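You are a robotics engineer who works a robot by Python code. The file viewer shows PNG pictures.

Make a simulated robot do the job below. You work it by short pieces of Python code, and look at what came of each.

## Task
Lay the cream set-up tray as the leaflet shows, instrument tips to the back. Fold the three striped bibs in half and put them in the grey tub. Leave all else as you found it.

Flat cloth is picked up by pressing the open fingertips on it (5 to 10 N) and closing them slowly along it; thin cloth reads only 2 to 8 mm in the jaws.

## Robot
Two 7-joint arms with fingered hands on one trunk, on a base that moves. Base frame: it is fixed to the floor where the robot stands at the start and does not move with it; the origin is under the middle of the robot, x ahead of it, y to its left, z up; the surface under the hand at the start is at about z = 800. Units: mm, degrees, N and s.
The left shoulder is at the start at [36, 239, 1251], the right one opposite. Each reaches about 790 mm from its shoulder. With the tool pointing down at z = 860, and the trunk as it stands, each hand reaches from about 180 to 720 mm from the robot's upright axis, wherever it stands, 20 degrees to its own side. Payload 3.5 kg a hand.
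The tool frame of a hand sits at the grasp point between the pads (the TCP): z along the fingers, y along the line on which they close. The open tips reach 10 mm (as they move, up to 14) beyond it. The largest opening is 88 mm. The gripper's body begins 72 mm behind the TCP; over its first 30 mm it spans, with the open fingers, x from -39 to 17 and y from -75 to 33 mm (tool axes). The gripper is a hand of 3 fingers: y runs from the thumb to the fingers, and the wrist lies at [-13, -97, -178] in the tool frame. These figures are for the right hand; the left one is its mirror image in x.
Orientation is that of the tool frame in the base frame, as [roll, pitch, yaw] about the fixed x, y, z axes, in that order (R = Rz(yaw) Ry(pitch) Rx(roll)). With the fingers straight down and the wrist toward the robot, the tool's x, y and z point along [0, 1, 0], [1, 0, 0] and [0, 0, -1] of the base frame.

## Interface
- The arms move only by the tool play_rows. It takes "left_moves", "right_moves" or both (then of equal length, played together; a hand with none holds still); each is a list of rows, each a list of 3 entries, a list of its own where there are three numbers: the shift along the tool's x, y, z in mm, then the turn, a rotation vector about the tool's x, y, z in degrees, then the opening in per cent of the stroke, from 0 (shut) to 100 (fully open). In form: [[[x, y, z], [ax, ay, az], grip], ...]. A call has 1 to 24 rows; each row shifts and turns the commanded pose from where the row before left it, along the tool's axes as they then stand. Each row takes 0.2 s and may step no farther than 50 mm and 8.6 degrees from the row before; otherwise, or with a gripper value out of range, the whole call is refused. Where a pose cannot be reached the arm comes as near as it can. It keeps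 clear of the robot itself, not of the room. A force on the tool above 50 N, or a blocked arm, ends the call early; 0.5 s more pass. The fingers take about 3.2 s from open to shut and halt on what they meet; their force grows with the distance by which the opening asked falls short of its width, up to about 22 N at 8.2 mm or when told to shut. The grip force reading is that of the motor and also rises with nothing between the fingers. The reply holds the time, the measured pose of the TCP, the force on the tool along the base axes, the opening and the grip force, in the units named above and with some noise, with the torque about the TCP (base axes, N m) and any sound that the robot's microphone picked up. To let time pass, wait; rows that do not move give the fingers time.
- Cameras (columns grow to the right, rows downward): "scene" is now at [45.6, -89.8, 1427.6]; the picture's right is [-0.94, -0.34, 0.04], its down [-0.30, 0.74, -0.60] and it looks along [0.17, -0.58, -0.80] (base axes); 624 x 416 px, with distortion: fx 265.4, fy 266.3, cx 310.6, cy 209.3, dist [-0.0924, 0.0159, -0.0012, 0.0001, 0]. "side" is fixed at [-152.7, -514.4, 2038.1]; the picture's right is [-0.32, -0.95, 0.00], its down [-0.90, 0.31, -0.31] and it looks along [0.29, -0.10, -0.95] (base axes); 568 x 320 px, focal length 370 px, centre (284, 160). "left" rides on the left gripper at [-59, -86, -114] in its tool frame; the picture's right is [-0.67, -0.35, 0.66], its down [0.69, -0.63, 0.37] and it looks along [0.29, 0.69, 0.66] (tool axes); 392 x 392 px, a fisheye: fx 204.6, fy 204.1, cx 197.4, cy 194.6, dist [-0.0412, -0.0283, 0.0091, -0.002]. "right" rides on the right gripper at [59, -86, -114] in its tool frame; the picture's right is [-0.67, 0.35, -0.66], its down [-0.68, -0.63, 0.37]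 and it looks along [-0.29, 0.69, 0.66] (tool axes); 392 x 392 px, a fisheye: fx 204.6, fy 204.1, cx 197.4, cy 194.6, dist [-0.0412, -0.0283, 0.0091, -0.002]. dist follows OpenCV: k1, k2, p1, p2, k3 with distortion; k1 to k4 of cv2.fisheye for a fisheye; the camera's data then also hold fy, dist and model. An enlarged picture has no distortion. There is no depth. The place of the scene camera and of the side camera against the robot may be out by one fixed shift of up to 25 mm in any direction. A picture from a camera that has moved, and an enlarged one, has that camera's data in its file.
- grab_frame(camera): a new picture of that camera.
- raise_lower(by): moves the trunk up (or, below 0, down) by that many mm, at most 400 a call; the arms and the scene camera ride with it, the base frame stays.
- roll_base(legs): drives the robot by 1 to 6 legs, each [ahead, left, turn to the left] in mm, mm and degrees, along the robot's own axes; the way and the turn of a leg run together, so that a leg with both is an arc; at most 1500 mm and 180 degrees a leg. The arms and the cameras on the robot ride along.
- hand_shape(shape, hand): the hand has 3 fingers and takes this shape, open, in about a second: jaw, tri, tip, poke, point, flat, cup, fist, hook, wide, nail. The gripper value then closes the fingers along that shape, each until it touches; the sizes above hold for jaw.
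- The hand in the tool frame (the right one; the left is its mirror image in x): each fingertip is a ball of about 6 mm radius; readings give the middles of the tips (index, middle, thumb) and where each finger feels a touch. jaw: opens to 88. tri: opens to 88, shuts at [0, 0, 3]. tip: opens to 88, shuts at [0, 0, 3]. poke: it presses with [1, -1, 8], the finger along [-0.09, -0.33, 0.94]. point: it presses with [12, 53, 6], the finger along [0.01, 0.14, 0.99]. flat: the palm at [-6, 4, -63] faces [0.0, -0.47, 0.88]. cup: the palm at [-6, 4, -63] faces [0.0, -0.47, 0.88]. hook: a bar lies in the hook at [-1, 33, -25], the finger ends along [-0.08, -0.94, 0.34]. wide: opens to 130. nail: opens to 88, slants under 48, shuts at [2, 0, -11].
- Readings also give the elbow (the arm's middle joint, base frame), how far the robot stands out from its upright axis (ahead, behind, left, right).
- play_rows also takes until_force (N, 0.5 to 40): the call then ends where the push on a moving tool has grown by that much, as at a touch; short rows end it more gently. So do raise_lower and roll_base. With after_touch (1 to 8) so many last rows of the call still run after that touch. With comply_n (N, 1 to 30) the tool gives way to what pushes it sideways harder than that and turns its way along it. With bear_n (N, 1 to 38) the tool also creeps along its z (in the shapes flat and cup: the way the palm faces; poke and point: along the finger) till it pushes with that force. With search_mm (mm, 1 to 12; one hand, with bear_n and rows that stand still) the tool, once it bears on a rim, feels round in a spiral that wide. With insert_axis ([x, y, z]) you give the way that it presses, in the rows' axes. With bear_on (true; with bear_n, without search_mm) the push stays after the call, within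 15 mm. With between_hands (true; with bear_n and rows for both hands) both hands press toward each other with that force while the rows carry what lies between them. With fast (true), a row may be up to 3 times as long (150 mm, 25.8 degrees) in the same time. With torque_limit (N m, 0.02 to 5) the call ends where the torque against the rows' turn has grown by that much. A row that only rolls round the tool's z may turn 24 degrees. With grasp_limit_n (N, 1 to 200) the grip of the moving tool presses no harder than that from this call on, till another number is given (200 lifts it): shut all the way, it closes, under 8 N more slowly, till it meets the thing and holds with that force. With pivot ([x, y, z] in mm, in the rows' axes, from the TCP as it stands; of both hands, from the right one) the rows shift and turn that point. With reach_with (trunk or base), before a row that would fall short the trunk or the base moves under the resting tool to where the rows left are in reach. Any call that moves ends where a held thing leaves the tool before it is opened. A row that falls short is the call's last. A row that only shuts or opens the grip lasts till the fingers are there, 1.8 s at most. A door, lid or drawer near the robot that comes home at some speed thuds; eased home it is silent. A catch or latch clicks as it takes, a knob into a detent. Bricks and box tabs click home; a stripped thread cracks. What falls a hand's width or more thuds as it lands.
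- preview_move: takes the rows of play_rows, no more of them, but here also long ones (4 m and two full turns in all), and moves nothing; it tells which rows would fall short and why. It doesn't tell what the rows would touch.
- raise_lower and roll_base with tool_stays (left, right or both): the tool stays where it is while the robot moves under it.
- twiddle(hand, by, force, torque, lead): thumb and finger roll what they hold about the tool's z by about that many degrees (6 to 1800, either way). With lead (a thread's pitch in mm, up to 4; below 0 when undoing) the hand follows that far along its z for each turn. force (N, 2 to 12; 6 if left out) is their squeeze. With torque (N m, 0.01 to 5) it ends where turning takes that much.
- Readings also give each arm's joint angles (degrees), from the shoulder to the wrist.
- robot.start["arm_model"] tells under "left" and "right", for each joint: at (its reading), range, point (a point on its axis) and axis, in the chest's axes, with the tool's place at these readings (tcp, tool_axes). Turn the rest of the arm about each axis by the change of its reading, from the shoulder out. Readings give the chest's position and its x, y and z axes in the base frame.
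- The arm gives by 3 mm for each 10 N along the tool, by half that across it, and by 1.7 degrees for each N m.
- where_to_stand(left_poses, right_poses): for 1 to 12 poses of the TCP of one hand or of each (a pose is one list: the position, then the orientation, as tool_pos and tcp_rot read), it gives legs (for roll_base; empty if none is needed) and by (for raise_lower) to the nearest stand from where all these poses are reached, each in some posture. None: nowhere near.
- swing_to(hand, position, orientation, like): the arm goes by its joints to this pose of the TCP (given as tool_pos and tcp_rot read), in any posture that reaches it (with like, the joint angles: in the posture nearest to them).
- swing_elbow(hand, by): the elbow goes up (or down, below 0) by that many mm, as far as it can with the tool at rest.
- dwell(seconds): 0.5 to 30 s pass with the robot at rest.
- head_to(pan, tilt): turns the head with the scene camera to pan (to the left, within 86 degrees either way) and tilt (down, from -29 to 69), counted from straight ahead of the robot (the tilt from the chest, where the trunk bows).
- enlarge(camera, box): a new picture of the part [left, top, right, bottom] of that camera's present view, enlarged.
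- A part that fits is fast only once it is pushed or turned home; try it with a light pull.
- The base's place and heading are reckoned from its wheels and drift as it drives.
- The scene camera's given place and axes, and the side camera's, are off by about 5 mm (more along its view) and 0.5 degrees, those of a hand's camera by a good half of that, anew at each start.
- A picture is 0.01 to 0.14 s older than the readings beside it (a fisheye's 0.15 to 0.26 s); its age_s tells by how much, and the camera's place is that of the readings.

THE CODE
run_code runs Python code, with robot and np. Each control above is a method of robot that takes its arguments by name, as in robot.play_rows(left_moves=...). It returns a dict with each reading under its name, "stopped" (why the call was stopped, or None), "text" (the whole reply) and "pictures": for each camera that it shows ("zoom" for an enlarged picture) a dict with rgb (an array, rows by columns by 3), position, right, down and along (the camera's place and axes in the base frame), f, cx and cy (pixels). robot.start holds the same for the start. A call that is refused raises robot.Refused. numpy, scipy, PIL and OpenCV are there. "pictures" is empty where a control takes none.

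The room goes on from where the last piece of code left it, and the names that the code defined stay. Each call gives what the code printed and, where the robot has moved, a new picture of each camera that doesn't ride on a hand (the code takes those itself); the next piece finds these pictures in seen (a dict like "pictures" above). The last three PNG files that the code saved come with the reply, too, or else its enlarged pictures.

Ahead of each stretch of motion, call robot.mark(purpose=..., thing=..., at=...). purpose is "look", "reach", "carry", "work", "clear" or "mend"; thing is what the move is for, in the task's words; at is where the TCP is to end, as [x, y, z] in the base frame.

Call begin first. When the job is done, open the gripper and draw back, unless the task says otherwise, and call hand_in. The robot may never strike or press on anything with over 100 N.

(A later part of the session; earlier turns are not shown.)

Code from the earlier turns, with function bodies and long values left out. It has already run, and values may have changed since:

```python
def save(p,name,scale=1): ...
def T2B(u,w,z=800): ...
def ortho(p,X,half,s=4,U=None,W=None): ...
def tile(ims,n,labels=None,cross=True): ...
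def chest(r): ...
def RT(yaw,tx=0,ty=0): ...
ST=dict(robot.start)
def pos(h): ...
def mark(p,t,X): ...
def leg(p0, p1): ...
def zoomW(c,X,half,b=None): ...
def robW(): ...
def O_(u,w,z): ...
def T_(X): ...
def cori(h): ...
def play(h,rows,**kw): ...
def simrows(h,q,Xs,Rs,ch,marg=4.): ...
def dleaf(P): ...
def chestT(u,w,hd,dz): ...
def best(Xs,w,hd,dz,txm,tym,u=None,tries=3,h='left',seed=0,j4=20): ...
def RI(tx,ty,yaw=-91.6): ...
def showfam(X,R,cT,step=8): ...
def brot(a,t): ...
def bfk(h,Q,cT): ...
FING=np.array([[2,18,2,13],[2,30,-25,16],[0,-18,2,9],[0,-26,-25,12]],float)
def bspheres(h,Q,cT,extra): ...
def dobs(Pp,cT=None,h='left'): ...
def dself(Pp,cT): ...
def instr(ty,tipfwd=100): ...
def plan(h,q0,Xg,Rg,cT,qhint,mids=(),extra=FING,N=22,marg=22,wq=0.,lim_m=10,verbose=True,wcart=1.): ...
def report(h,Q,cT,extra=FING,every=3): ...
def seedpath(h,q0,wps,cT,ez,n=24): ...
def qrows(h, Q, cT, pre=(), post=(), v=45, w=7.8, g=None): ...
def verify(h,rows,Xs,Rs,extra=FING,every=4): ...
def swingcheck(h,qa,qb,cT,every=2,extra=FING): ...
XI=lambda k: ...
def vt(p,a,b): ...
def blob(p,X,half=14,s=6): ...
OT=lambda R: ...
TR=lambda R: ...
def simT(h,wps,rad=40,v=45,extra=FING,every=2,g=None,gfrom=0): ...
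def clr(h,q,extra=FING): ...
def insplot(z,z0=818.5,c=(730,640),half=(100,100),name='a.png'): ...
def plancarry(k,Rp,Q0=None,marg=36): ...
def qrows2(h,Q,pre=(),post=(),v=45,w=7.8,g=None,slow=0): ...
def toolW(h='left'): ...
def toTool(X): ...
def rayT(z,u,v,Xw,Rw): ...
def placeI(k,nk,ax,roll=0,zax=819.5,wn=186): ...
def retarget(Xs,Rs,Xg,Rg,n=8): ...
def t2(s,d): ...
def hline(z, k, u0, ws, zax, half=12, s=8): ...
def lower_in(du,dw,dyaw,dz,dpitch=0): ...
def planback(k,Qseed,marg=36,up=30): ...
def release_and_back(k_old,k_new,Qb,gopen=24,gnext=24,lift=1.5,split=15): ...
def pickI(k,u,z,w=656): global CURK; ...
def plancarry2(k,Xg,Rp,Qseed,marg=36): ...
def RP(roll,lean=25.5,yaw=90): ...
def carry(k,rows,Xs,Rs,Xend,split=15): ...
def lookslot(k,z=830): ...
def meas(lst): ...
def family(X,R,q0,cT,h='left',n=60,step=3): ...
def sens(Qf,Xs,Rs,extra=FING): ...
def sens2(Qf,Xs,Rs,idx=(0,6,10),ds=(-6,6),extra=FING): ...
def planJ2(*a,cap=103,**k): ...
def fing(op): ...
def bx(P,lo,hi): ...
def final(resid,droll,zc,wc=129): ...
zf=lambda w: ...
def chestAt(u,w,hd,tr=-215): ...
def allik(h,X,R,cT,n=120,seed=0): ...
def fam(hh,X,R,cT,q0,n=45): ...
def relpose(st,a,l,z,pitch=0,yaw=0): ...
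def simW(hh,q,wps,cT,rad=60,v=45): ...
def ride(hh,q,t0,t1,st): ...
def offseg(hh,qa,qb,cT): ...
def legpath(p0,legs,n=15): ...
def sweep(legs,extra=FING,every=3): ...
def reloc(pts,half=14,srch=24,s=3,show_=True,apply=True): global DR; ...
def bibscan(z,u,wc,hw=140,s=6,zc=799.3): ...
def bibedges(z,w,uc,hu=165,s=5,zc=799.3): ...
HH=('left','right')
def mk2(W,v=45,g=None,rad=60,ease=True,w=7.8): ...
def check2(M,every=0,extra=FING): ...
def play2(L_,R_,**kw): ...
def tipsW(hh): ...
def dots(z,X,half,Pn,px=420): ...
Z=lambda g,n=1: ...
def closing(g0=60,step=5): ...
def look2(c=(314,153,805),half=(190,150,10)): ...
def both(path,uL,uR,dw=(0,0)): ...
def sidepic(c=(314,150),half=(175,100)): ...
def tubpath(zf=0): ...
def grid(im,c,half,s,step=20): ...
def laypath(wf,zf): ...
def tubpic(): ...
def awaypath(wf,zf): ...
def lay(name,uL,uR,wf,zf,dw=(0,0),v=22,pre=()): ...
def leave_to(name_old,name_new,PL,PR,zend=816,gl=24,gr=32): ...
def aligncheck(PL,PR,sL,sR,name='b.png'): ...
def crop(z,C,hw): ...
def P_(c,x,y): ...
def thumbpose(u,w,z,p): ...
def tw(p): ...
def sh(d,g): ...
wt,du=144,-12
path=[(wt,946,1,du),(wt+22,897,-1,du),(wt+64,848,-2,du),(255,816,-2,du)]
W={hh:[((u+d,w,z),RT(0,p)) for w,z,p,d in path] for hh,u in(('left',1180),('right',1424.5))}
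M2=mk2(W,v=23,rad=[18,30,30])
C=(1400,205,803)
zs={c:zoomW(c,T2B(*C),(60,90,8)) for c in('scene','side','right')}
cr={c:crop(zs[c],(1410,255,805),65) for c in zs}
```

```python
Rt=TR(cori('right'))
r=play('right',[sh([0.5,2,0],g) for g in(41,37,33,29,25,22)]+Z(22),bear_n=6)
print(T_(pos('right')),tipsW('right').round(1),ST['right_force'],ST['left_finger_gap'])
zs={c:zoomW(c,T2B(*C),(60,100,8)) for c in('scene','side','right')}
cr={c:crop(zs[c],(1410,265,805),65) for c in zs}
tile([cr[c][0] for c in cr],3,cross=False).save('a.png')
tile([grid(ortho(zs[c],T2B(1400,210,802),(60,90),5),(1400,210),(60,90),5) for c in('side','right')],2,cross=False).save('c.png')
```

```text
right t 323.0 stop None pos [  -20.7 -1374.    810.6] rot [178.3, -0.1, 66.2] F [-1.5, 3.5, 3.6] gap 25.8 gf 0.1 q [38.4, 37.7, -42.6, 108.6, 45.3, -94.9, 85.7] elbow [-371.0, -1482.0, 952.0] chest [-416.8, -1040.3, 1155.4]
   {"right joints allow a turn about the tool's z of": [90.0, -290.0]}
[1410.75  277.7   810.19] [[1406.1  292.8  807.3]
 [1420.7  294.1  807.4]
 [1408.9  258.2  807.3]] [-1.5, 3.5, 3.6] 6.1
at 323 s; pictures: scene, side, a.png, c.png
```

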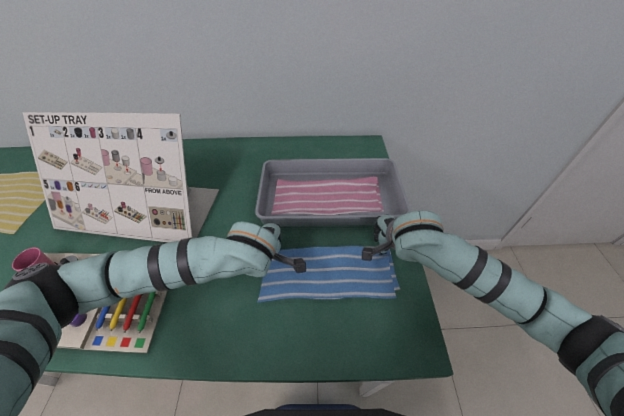

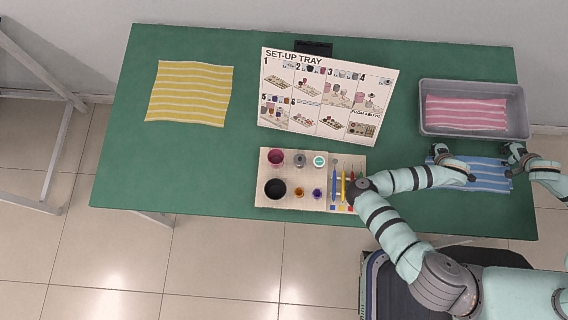

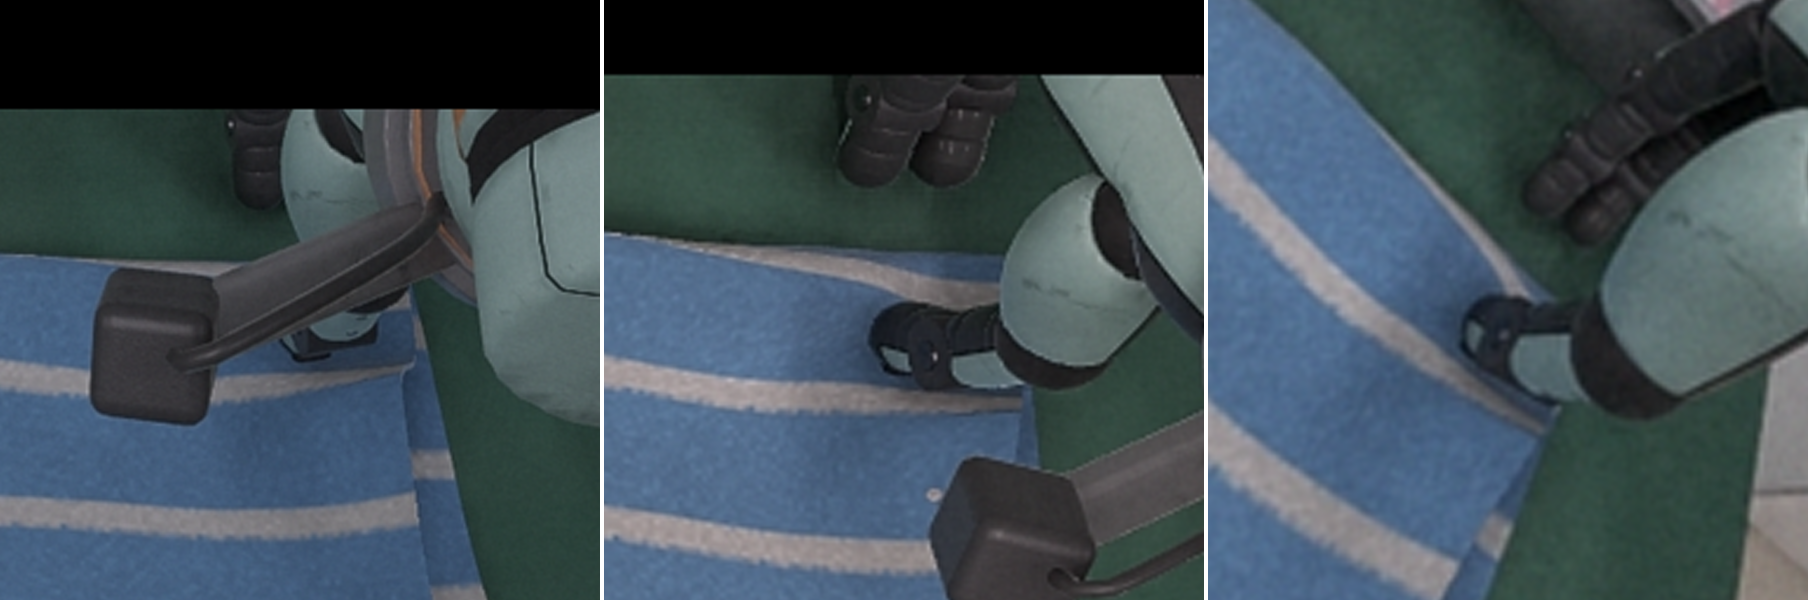

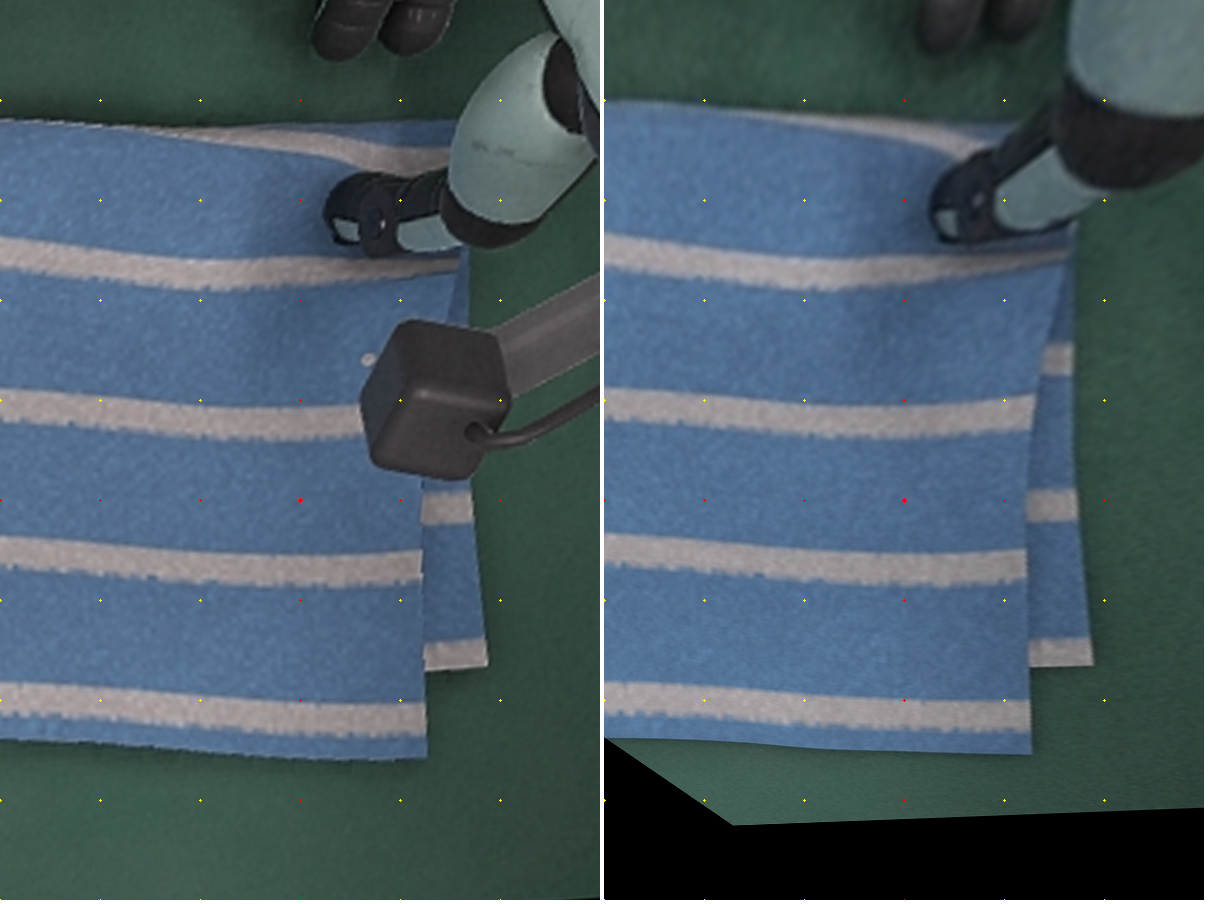

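```python
rows=[[[0,0,0],[1.2,0,0],20],[[0,0,0],[1.0,0,0],17]]+[[[0,0,0],[0,0,0],g] for g in(13,9,5,0,0)]
r=play('right',rows,bear_n=7,grasp_limit_n=18)
print(T_(pos('right')),ST['right_fingertips'],ST['right_force'],ST['left_finger_gap'])
zs={c:zoomW(c,T2B(*C),(60,100,8)) for c in('scene','side','right')}
cr={c:crop(zs[c],(1410,270,805),45) for c in zs}
tile([cr[c][0] for c in cr],3,cross=False).save('a.png')
tile([grid(ortho(zs[c],T2B(1400,210,802),(60,90),5),(1400,210),(60,90),5) for c in('side','right')],2,cross=False).save('c.png')
```

```text
right t 325.9 stop None pos [  -20.3 -1373.7   808.6] rot [-179.7, -0.2, 66.3] F [0.9, 1.0, 7.0] gap 7.8 gf 17.8 q [39.1, 37.3, -42.2, 107.3, 47.9, -95.7, 85.1] elbow [-367.0, -1481.0, 953.0] chest [-416.9, -1040.2, 1155.5]
   {'left_mean force': [-1.82, -0.29, -2.15], 'right_mean force': [-0.76, 1.73, 5.81], "right joints allow a turn about the tool's z of": [90.0, -290.0]}
[1410.31  277.95  808.19] [[5.1, 5.4, 2.4], [-9.7, 6.8, 1.5], [-0.9, -4.0, 0.4]] [0.9, 1.0, 7.0] 6.1
at 326 s; pictures: scene, side, a.png, c.png
```

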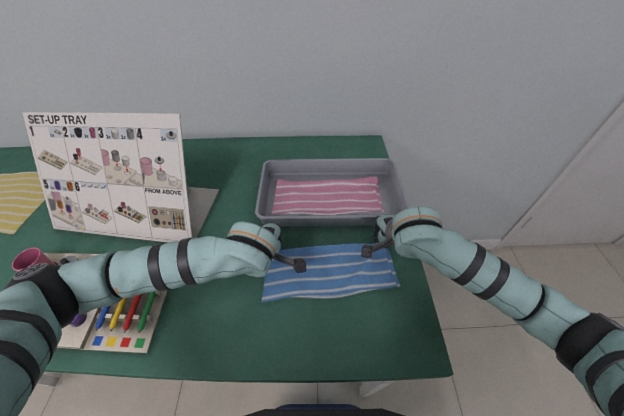

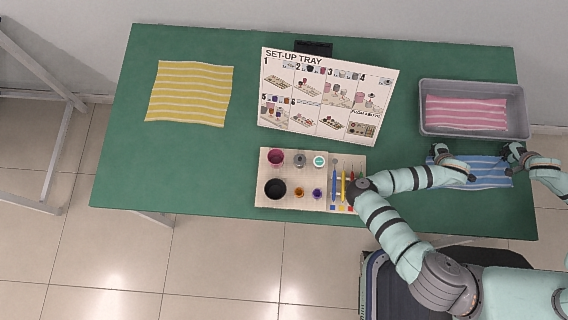

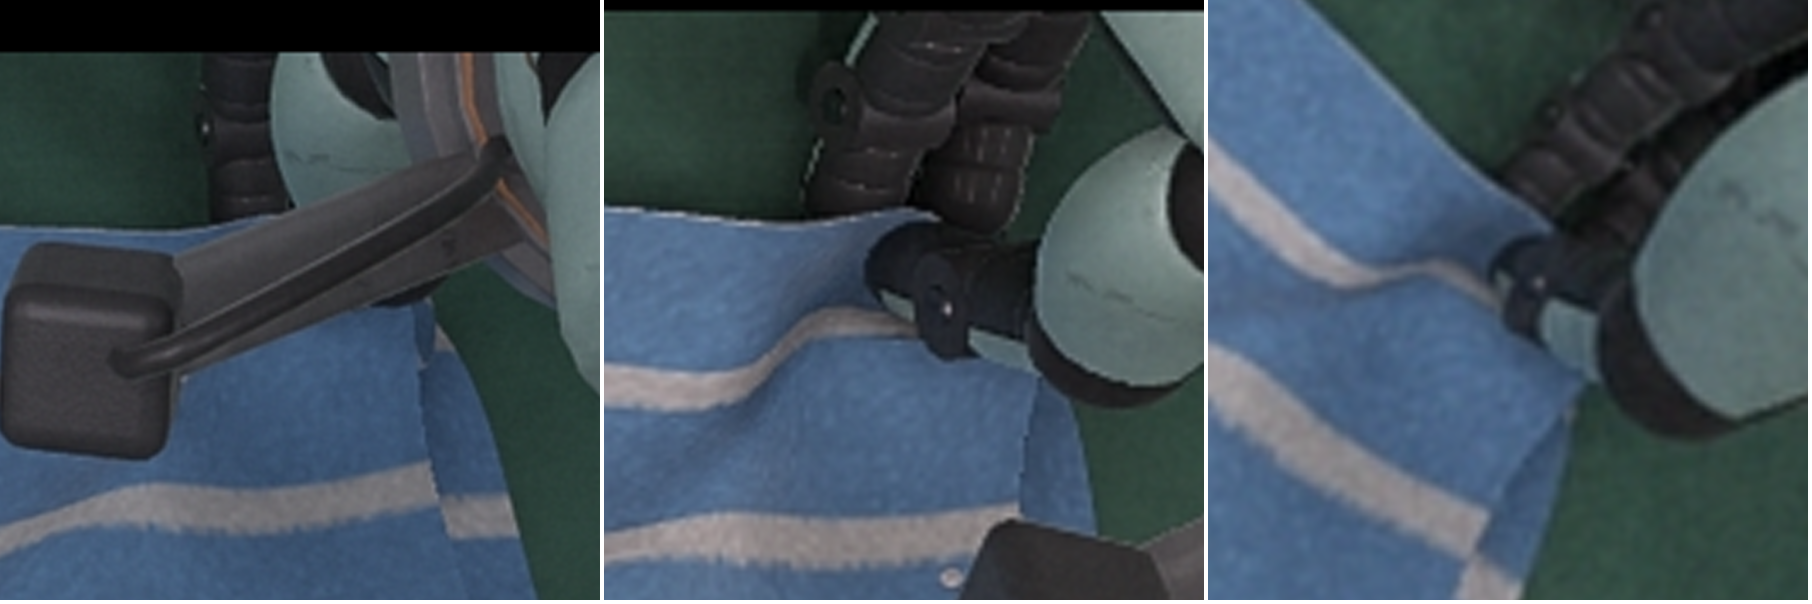

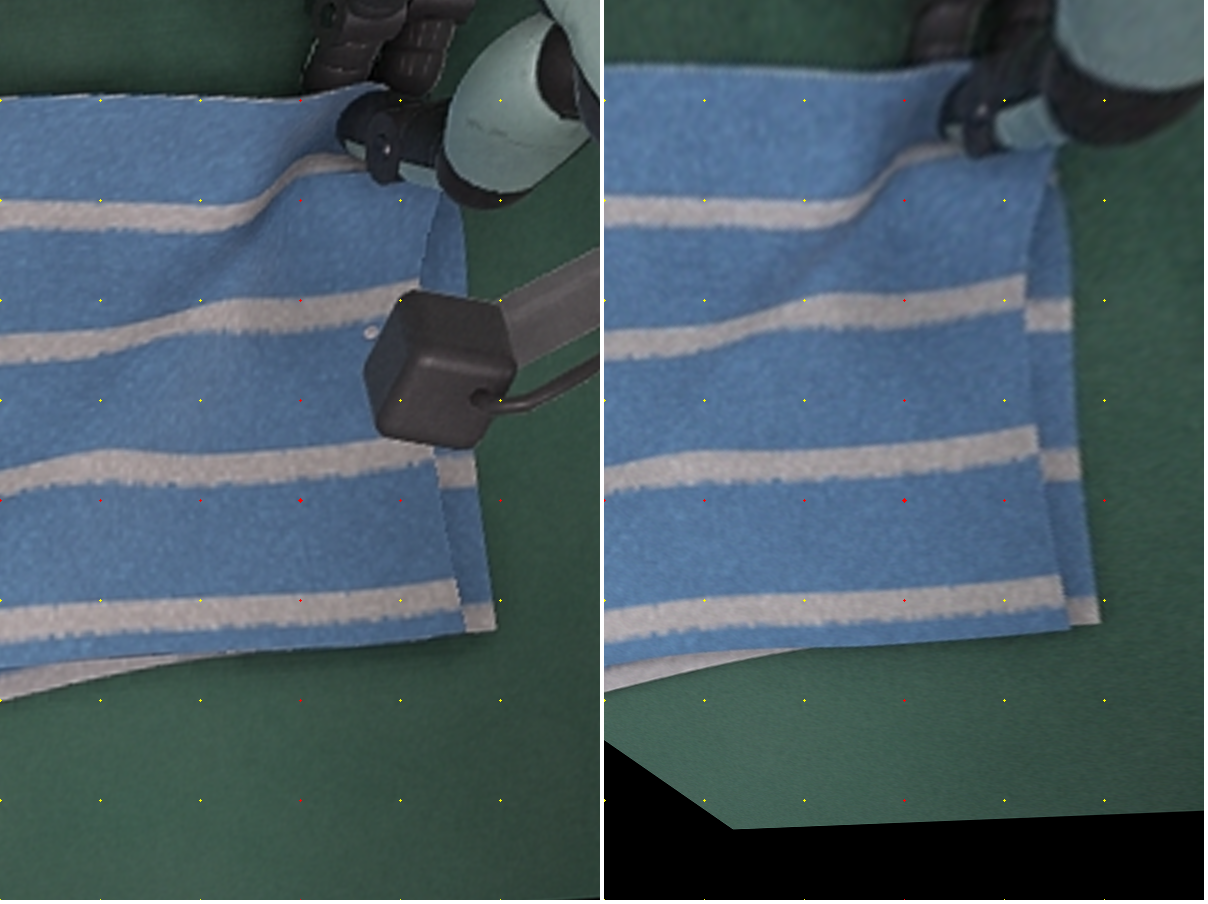

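```python
XL=T_(pos('left')); XR=T_(pos('right'))
ap=awaypath(478,828)
W={'left':[((1168,258,850),RT(0,-2)),((1173,268,925),RT(0,-3))]+[((1178,w,z+(6 if i==0 else 0)),RT(0,p)) for i,(w,z,p) in enumerate([(298,932,-4)]+ap[1:])],
   'right':[((1410.5,272,846),RT(0,-1)),((1416.5,272,925),RT(0,-3))]+[((1422,w,z+(6 if i==0 else 0)),RT(0,p)) for i,(w,z,p) in enumerate([(298,932,-4)]+ap[1:])]}
M2=mk2(W,v=18,rad=[15,14,14,25,30,20])
print(np.round([T_(x) for x in M2['left'][1]]).tolist()); print(np.round([T_(x) for x in M2['right'][1]]).tolist())
print(np.linalg.norm(np.array(M2['left'][1])-M2['right'][1],axis=1).round(1))
check2(M2,every=3)
```

```text
[[1167.0, 255.0, 824.0], [1168.0, 257.0, 839.0], [1168.0, 259.0, 857.0], [1170.0, 261.0, 874.0], [1171.0, 263.0, 891.0], [1172.0, 266.0, 908.0], [1173.0, 271.0, 924.0], [1176.0, 286.0, 933.0], [1178.0, 303.0, 934.0], [1178.0, 319.0, 928.0], [1178.0, 334.0, 919.0], [1178.0, 348.0, 910.0], [1178.0, 362.0, 899.0], [1178.0, 375.0, 888.0], [1178.0, 388.0, 877.0], [1178.0, 401.0, 865.0], [1178.0, 414.0, 853.0], [1178.0, 427.0, 843.0], [1178.0, 443.0, 836.0], [1178.0, 460.0, 832.0], [1178.0, 472.0, 829.0], [1178.0, 478.0, 828.0]]
[[1410.0, 277.0, 816.0], [1410.0, 274.0, 832.0], [1411.0, 272.0, 849.0], [1412.0, 272.0, 866.0], [1413.0, 272.0, 884.0], [1415.0, 272.0, 901.0], [1416.0, 273.0, 919.0], [1419.0, 284.0, 931.0], [1422.0, 301.0, 935.0], [1422.0, 317.0, 928.0], [1422.0, 332.0, 920.0], [1422.0, 347.0, 911.0], [1422.0, 361.0, 900.0], [1422.0, 374.0, 889.0], [1422.0, 388.0, 877.0], [1422.0, 400.0, 866.0], [1422.0, 413.0, 854.0], [1422.0, 427.0, 843.0], [1422.0, 443.0, 836.0], [1422.0, 460.0, 832.0], [1422.0, 472.0, 829.0], [1422.0, 478.0, 828.0]]
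[244.  243.4 242.9 242.8 242.9 243.  242.8 243.1 243.8 244.  244.  244.  244.  244.  244.  244.  244.  244.  244.  244.  244.  244. ]
left 22 rows, end [ 76.  18. -61.  39.  55. -58.  62.] elbow z min 1011
  0 tcp [1167.  255.  824.] yaw -0 z [-0.  0. -1.] q [ 55.  42. -65. 112.  52. -98. 109.] E [ 882.   61. 1011.] clr 10(#22) self 211
  3 tcp [1170.  261.  874.] yaw 0 z [ 0.  0. -1.] q [  60.   43.  -61.  115.   61. -105.  111.] E [ 882.   75. 1034.] clr 41(#22) self 227
  6 tcp [1173.  271.  924.] yaw -0 z [ 0.   0.1 -1. ] q [  65.   44.  -58.  116.   69. -110.  112.] E [ 886.   89. 1060.] clr 69(#22) self 220
  9 tcp [1178.  319.  928.] yaw 0 z [-0.   0.1 -1. ] q [  67.   41.  -57.  106.   66. -103.  103.] E [ 902.   99. 1064.] clr 64(#22) self 259
  12 tcp [1178.  362.  899.] yaw 0 z [-0.   0.1 -1. ] q [ 68.  37. -58.  93.  60. -92.  94.] E [ 921.  103. 1055.] clr 37(#24) self 252
  15 tcp [1178.  401.  865.] yaw 0 z [-0.   0.1 -1. ] q [ 68.  32. -59.  79.  55. -81.  85.] E [ 945.  109. 1047.] clr 36(#24) self 242
  18 tcp [1178.  443.  836.] yaw 0 z [ 0.   0.1 -1. ] q [ 71.  25. -61.  60.  53. -68.  75.] E [ 984.  118. 1047.] clr 23(#22) self 228
  21 tcp [1178.  478.  828.] yaw 0 z [ 0.   0.1 -1. ] q [ 76.  18. -61.  39.  55. -58.  62.] E [1030.  125. 1059.] clr 13(#23) self 215
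  min clearance 10 (knot 0, sphere 22), arm 104, self 211, joint margin 27, TCP way 345
right 22 rows, end [ 66.  23. -41.  47.  48. -62.  51.] elbow z min 955
  0 tcp [1410.  277.  816.] yaw -0 z [-0. -0. -1.] q [ 39.  38. -42. 108.  49. -97.  85.] E [1648.    5.  955.] clr 2(#22) self 196
  3 tcp [1412.  272.  866.] yaw -0 z [ 0.  0. -1.] q [  41.   39.  -38.  115.   56. -106.   89.] E [1654.   14.  967.] clr 28(#22) self 210
  6 tcp [1416.  273.  919.] yaw -0 z [ 0.  0. -1.] q [  45.   41.  -34.  119.   64. -115.   93.] E [1657.   29.  985.] clr 64(#22) self 230
  9 tcp [1422.  317.  928.] yaw -0 z [ 0.   0.1 -1. ] q [  49.   40.  -33.  110.   62. -108.   86.] E [1648.   45.  997.] clr 65(#22) self 237
  12 tcp [1422.  361.  900.] yaw -0 z [ 0.   0.1 -1. ] q [ 51.  37. -35.  97.  56. -97.  77.] E [1631.   56.  996.] clr 38(#24) self 229
  15 tcp [1422.  400.  866.] yaw -0 z [ 0.   0.1 -1. ] q [ 54.  33. -38.  83.  50. -85.  69.] E [1610.   68.  997.] clr 35(#24) self 221
  18 tcp [1422.  443.  836.] yaw -0 z [ 0.   0.1 -1. ] q [ 59.  28. -40.  65.  48. -72.  60.] E [1578.   87. 1008.] clr 23(#22) self 218
  21 tcp [1422.  478.  828.] yaw -0 z [ 0.   0.1 -1. ] q [ 66.  23. -41.  47.  48. -62.  51.] E [1542.  107. 1029.] clr 13(#23) self 221
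  min clearance 2 (knot 0, sphere 22), arm 104, self 196, joint margin 25, TCP way 348
preview in reach
at 326 s; pictures: scene, side
```

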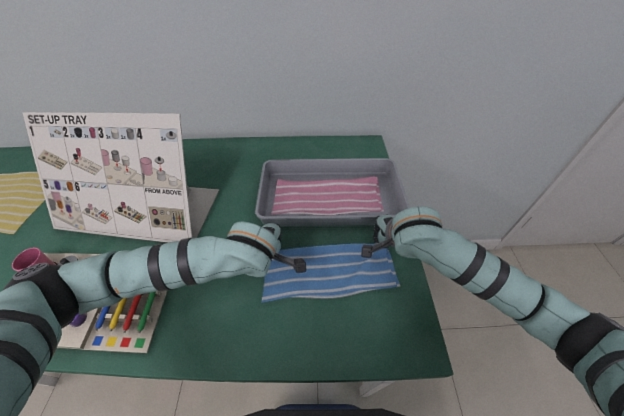

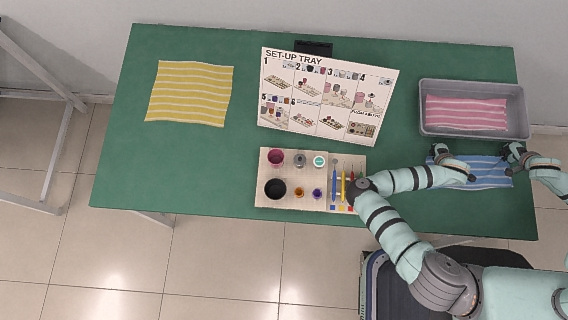

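```python
mark('carry','blue striped bib',O_(1178,478,828))
r=play2(M2['left'][0]+Z(0),M2['right'][0]+Z(0))
tubpic()
```

```text
left T [1177.7  479.3  827.5] F [-3.0, -0.7, -0.5] gap 4.6 gf 17.8 q [ 75.  19. -59.  42.  54. -59.  63.] Ez 1057.0
right T [1422.   478.2  825.7] F [-0.8, 4.2, 0.7] gap 0.0 gf 18.3 q [ 65.  23. -40.  49.  47. -63.  52.] Ez 1026.0
t 330.9 None {}
at 331 s; pictures: scene, side, a.png, b.png, c.png
```

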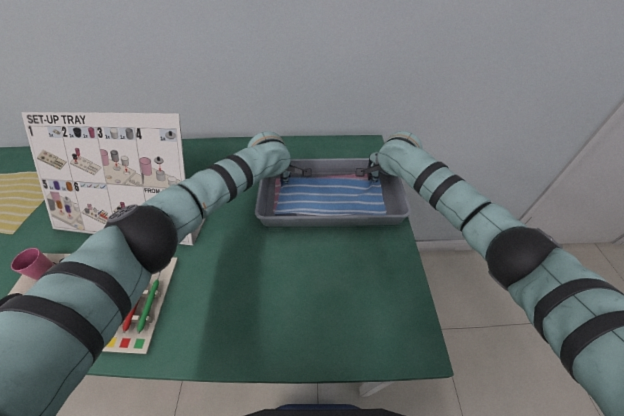

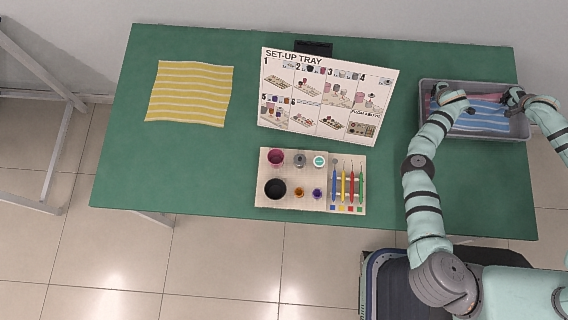

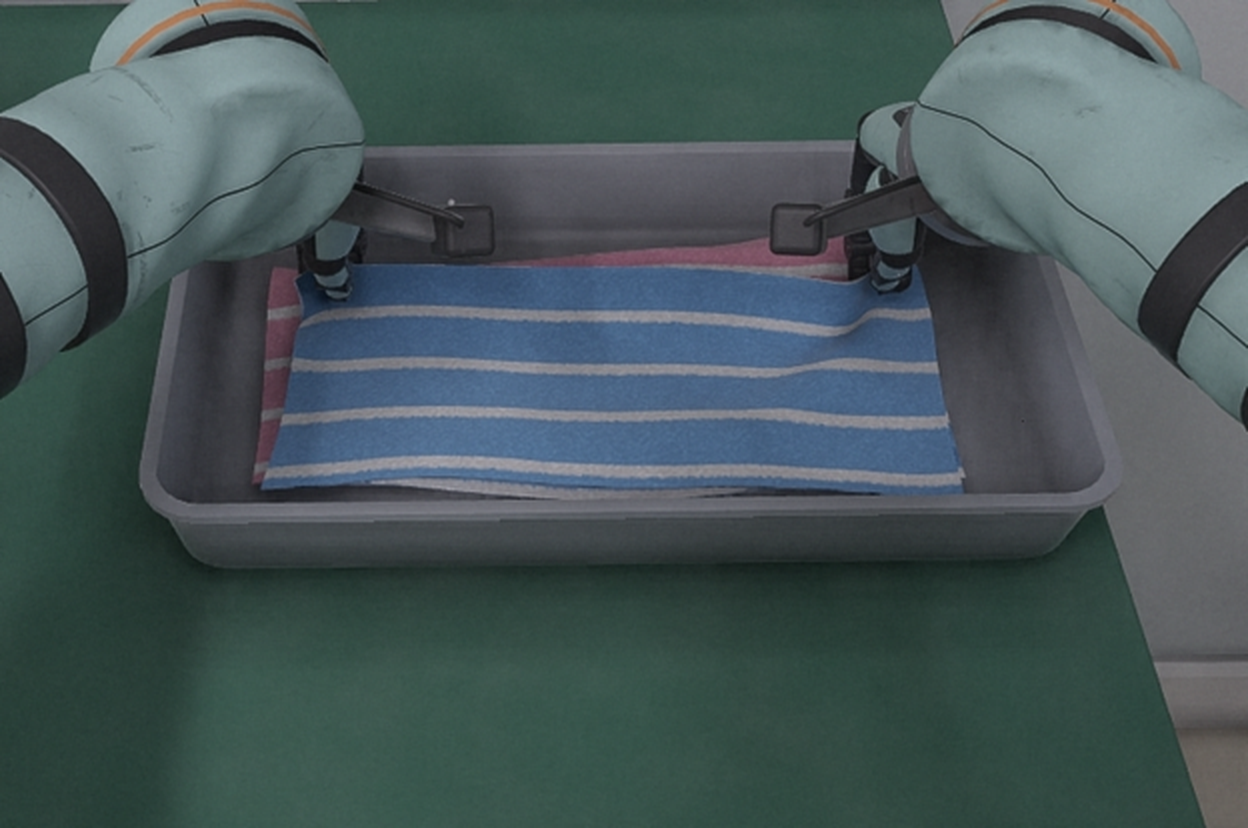

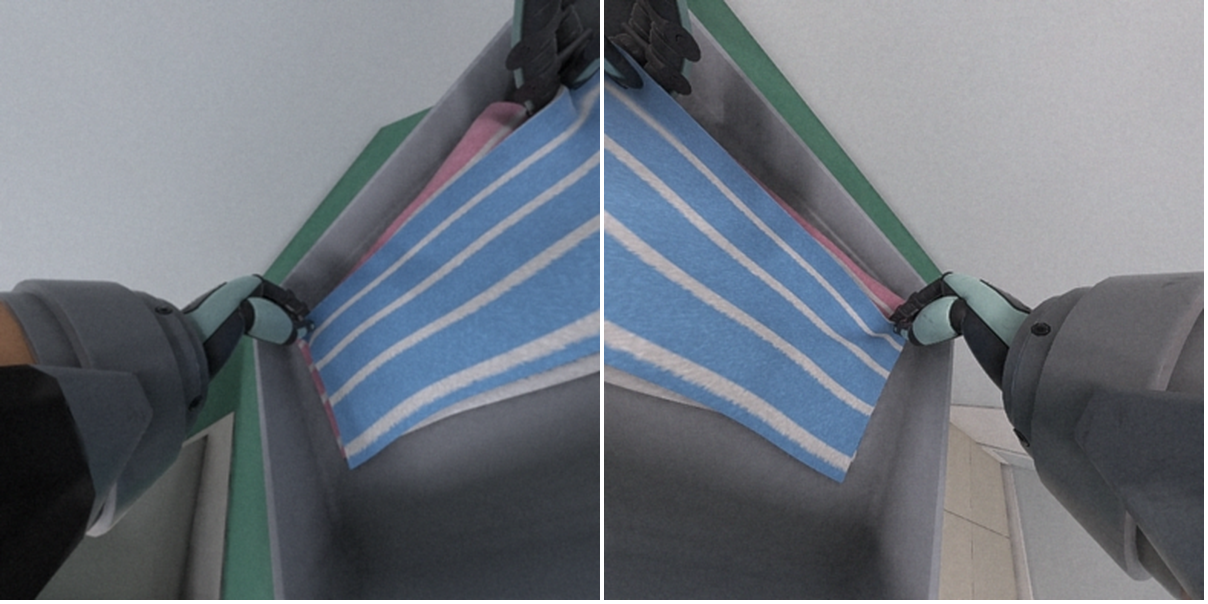

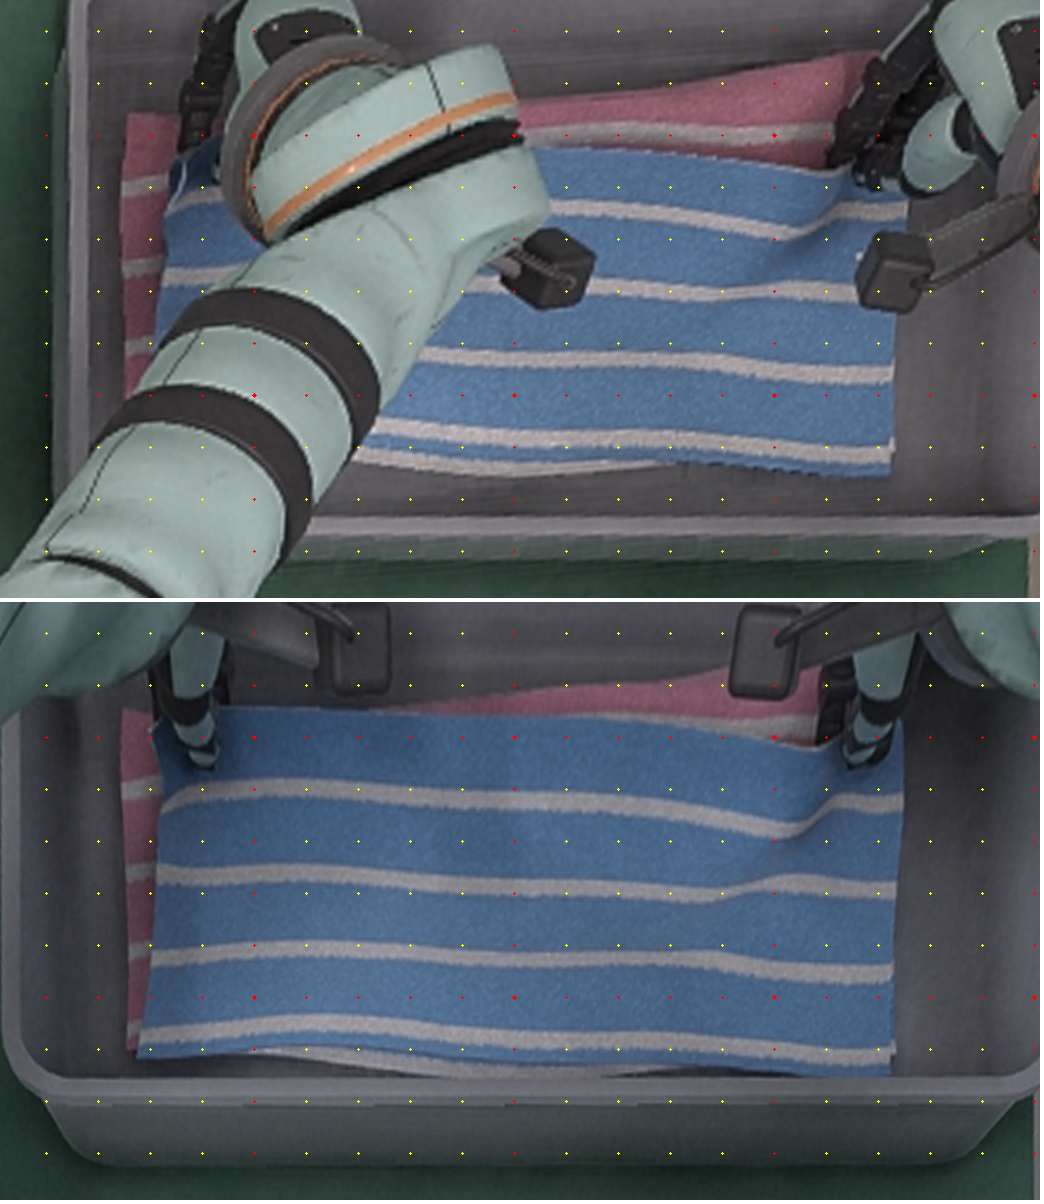

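```python
W={}
for hh,u in(('left',1140),('right',1386)):
    X=T_(pos(hh)); W[hh]=[(X+[0,1,30],RT(0,-3)),(X+[0,-25,76],RT(0,-5)),((u,255,950),RT(0,-5))]
M2=mk2(W,v=40,rad=[12,35],g=45)
for hh,g in(('left',24),('right',32)):
    for r_ in M2[hh][0][:2]: r_[2]=g
print(np.round([T_(x) for x in M2['left'][1]]).tolist())
ok=check2(M2)
keep={hh:ST[hh+'_joint angles'] for hh in HH}
for hh in HH: ST[hh+'_joint angles']=simrows(hh,keep[hh],M2[hh][1],M2[hh][2],chest(ST))[-1]
print(robW()); legs=[leg(robW(),(300,-226,0))]; print(legs)
sweep(legs,FING,every=4)
for hh in HH: ST[hh+'_joint angles']=keep[hh]
```

```text
[[1178.0, 480.0, 845.0], [1178.0, 469.0, 878.0], [1175.0, 442.0, 904.0], [1168.0, 405.0, 915.0], [1161.0, 369.0, 924.0], [1154.0, 332.0, 932.0], [1147.0, 295.0, 941.0], [1142.0, 268.0, 947.0], [1140.0, 255.0, 950.0]]
left 9 rows, end [  63.   51.  -54.  125.   72. -113.  114.] elbow z min 1062
  min clearance 18 (knot 0, sphere 23), arm 121, self 193, joint margin 19, TCP way 268
right 9 rows, end [  47.   35.  -33.  124.   69. -130.  103.] elbow z min 976
  min clearance 18 (knot 0, sphere 23), arm 119, self 193, joint margin 20, TCP way 267
preview in reach
[1262.68 -233.63   -0.2 ]
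[[5.941135263581338, 962.6965976294588, 0.2009744177227084]]
[1199. -233.   -0.] [107. 100.  66.  44.]
[ 942. -231.   -0.] [ 83. 109.  64. 289.]
[ 685. -229.   -0.] [ 76.  82.  62. 413.]
[ 428. -227.   -0.] [138.  82.  60. 157.]
end [ 300. -226.   -0.] min: left,right,body,leg [64. 64. 59. 36.]
at 331 s; pictures: scene, side
```

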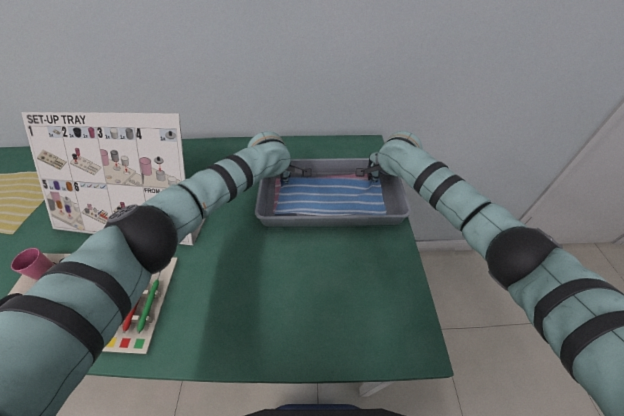

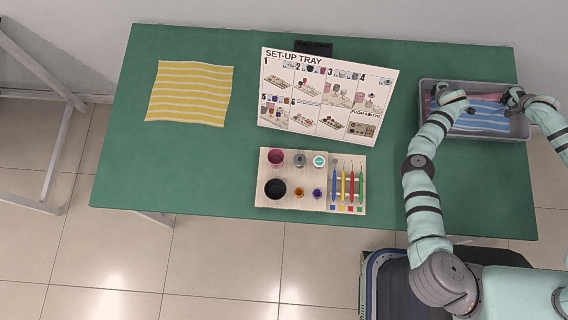

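```python
mark('clear','blue striped bib',O_(1140,255,950))
r=play2(Z(24),Z(32))
W={}
for hh,u in(('left',1136),('right',1384)):
    X=T_(pos(hh)); W[hh]=[(X+[0,1,30],RT(0,-3)),(X+[0,-25,76],RT(0,-5)),((u,255,950),RT(0,-5))]
M2=mk2(W,v=38,rad=[12,35],g=45)
for hh,g in(('left',24),('right',32)):
    for r_ in M2[hh][0][:2]: r_[2]=g
if check2(M2):
    r=play2(M2['left'][0],M2['right'][0])
    save(zoomW('scene',T2B(1302,437,820),(190,110,20)),'a.png',2)
    tile([grid(ortho(zoomW(c,T2B(1302,437,810),(195,110,10)),T2B(1302,437,808),(200,115),2.6),(1302,437),(200,115),2.6) for c in('side','scene')],1,cross=False).save('c.png')
```

```text
left T [1177.5  479.6  827.5] F [-1.6, 0.6, 0.2] gap 21.3 gf 0.1 q [ 75.  19. -59.  42.  54. -59.  63.] Ez 1057.0
right T [1422.1  478.1  825. ] F [-1.0, 0.8, 0.4] gap 28.2 gf 0.1 q [ 65.  23. -40.  49.  46. -63.  52.] Ez 1025.0
t 332.7 None {'left_mean force': [-2.03, 0.18, -0.03], 'right_mean force': [-0.98, 2.61, 0.52]}
left 10 rows, end [  63.   52.  -53.  126.   72. -112.  113.] elbow z min 1062
  min clearance 17 (knot 0, sphere 23), arm 119, self 194, joint margin 18, TCP way 271
right 10 rows, end [  47.   34.  -33.  124.   69. -130.  103.] elbow z min 975
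  min clearance 17 (knot 0, sphere 23), arm 116, self 192, joint margin 20, TCP way 270
preview in reach
left T [1137.3  254.3  950.9] F [-1.4, -1.2, -0.1] gap 38.1 gf 0.0 q [  65.   54.  -56.  126.   73. -111.  114.] Ez 1087.0
right T [1385.   254.4  950.1] F [0.7, -0.4, -0.1] gap 38.6 gf 0.1 q [  49.   36.  -35.  125.   70. -129.  105.] Ez 986.0
t 335.8 None {}
at 336 s; pictures: scene, side, a.png, c.png
```

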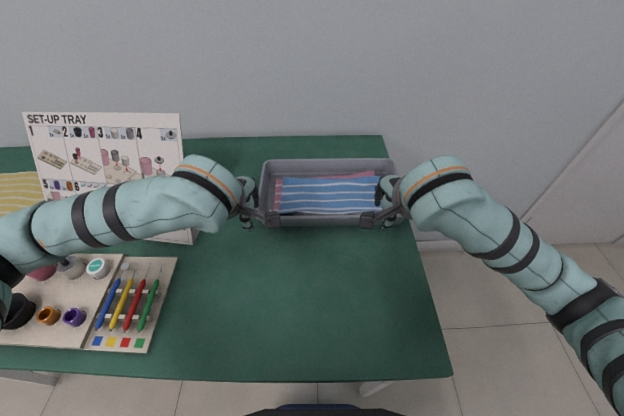

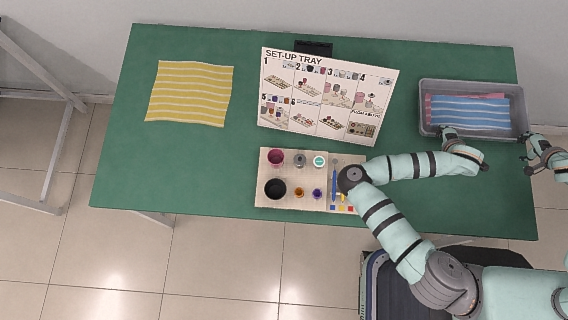

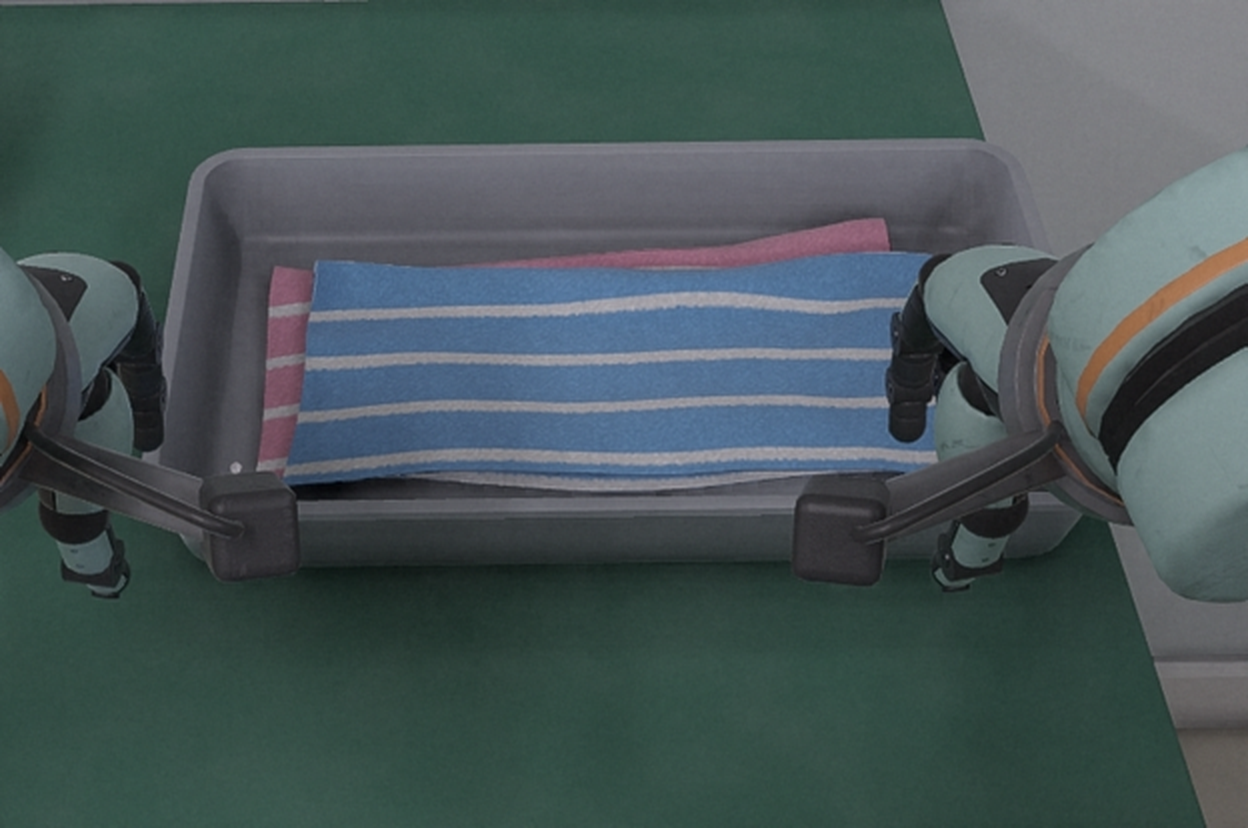

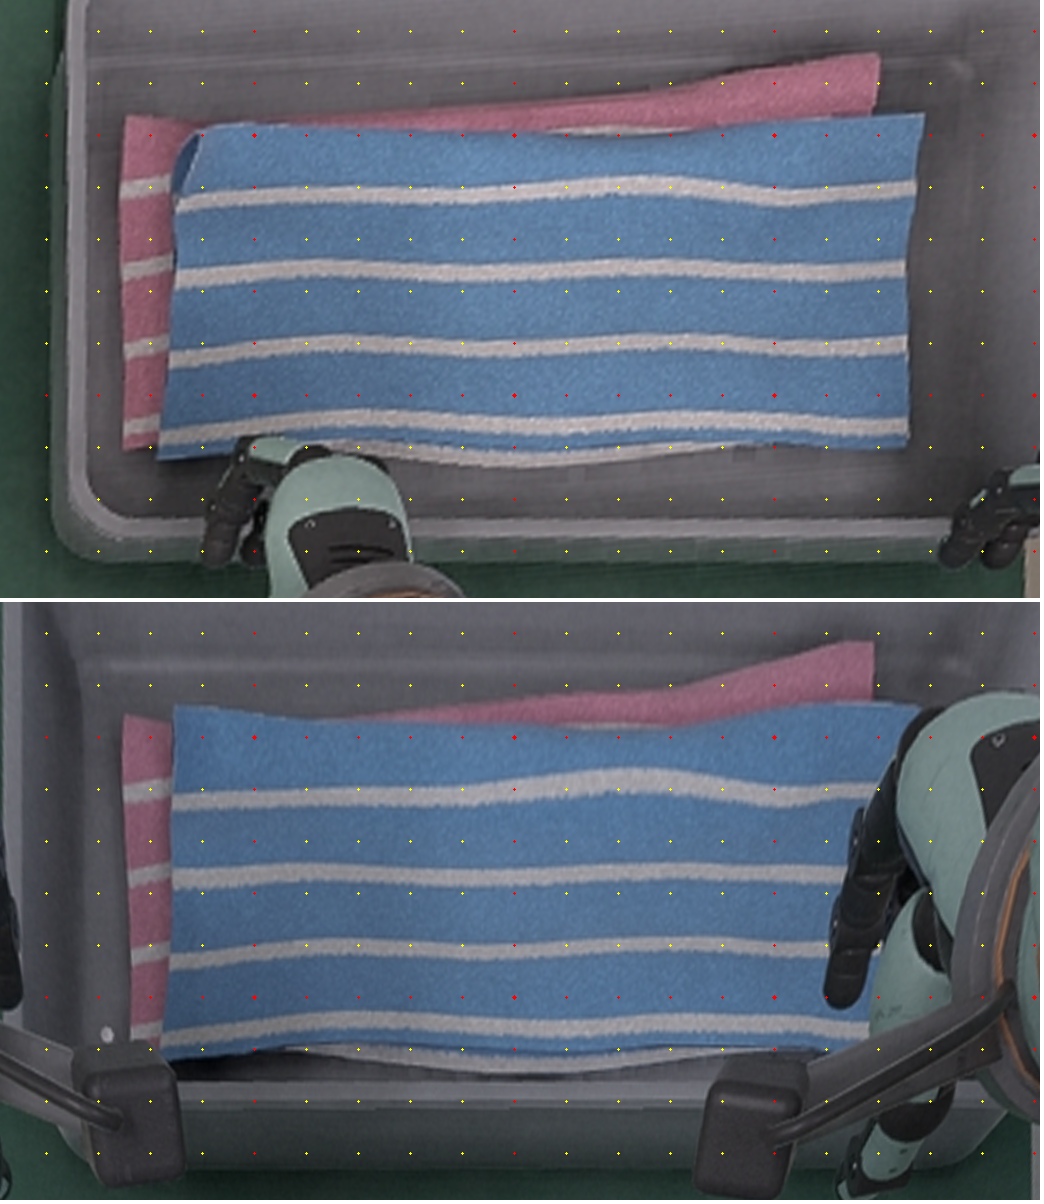

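```python
save(zoomW('side',T2B(1302,262,890),(190,60,90)),'a.png',2)
C=(1430,490,812)
zs={c:zoomW(c,T2B(*C),(50,50,15)) for c in('scene','side','left','right')}
cr={c:crop(zs[c],C,60) for c in zs}
tile([cr[c][0] for c in cr],2,cross=False).save('b.png')
C2=(1435,390,808)
zs2={c:zoomW(c,T2B(*C2),(50,50,15)) for c in('scene','side','left','right')}
cr2={c:crop(zs2[c],C2,60) for c in zs2}
tile([cr2[c][0] for c in cr2],2,cross=False).save('c.png')
```

```text
at 336 s; pictures: a.png, b.png, c.png
```

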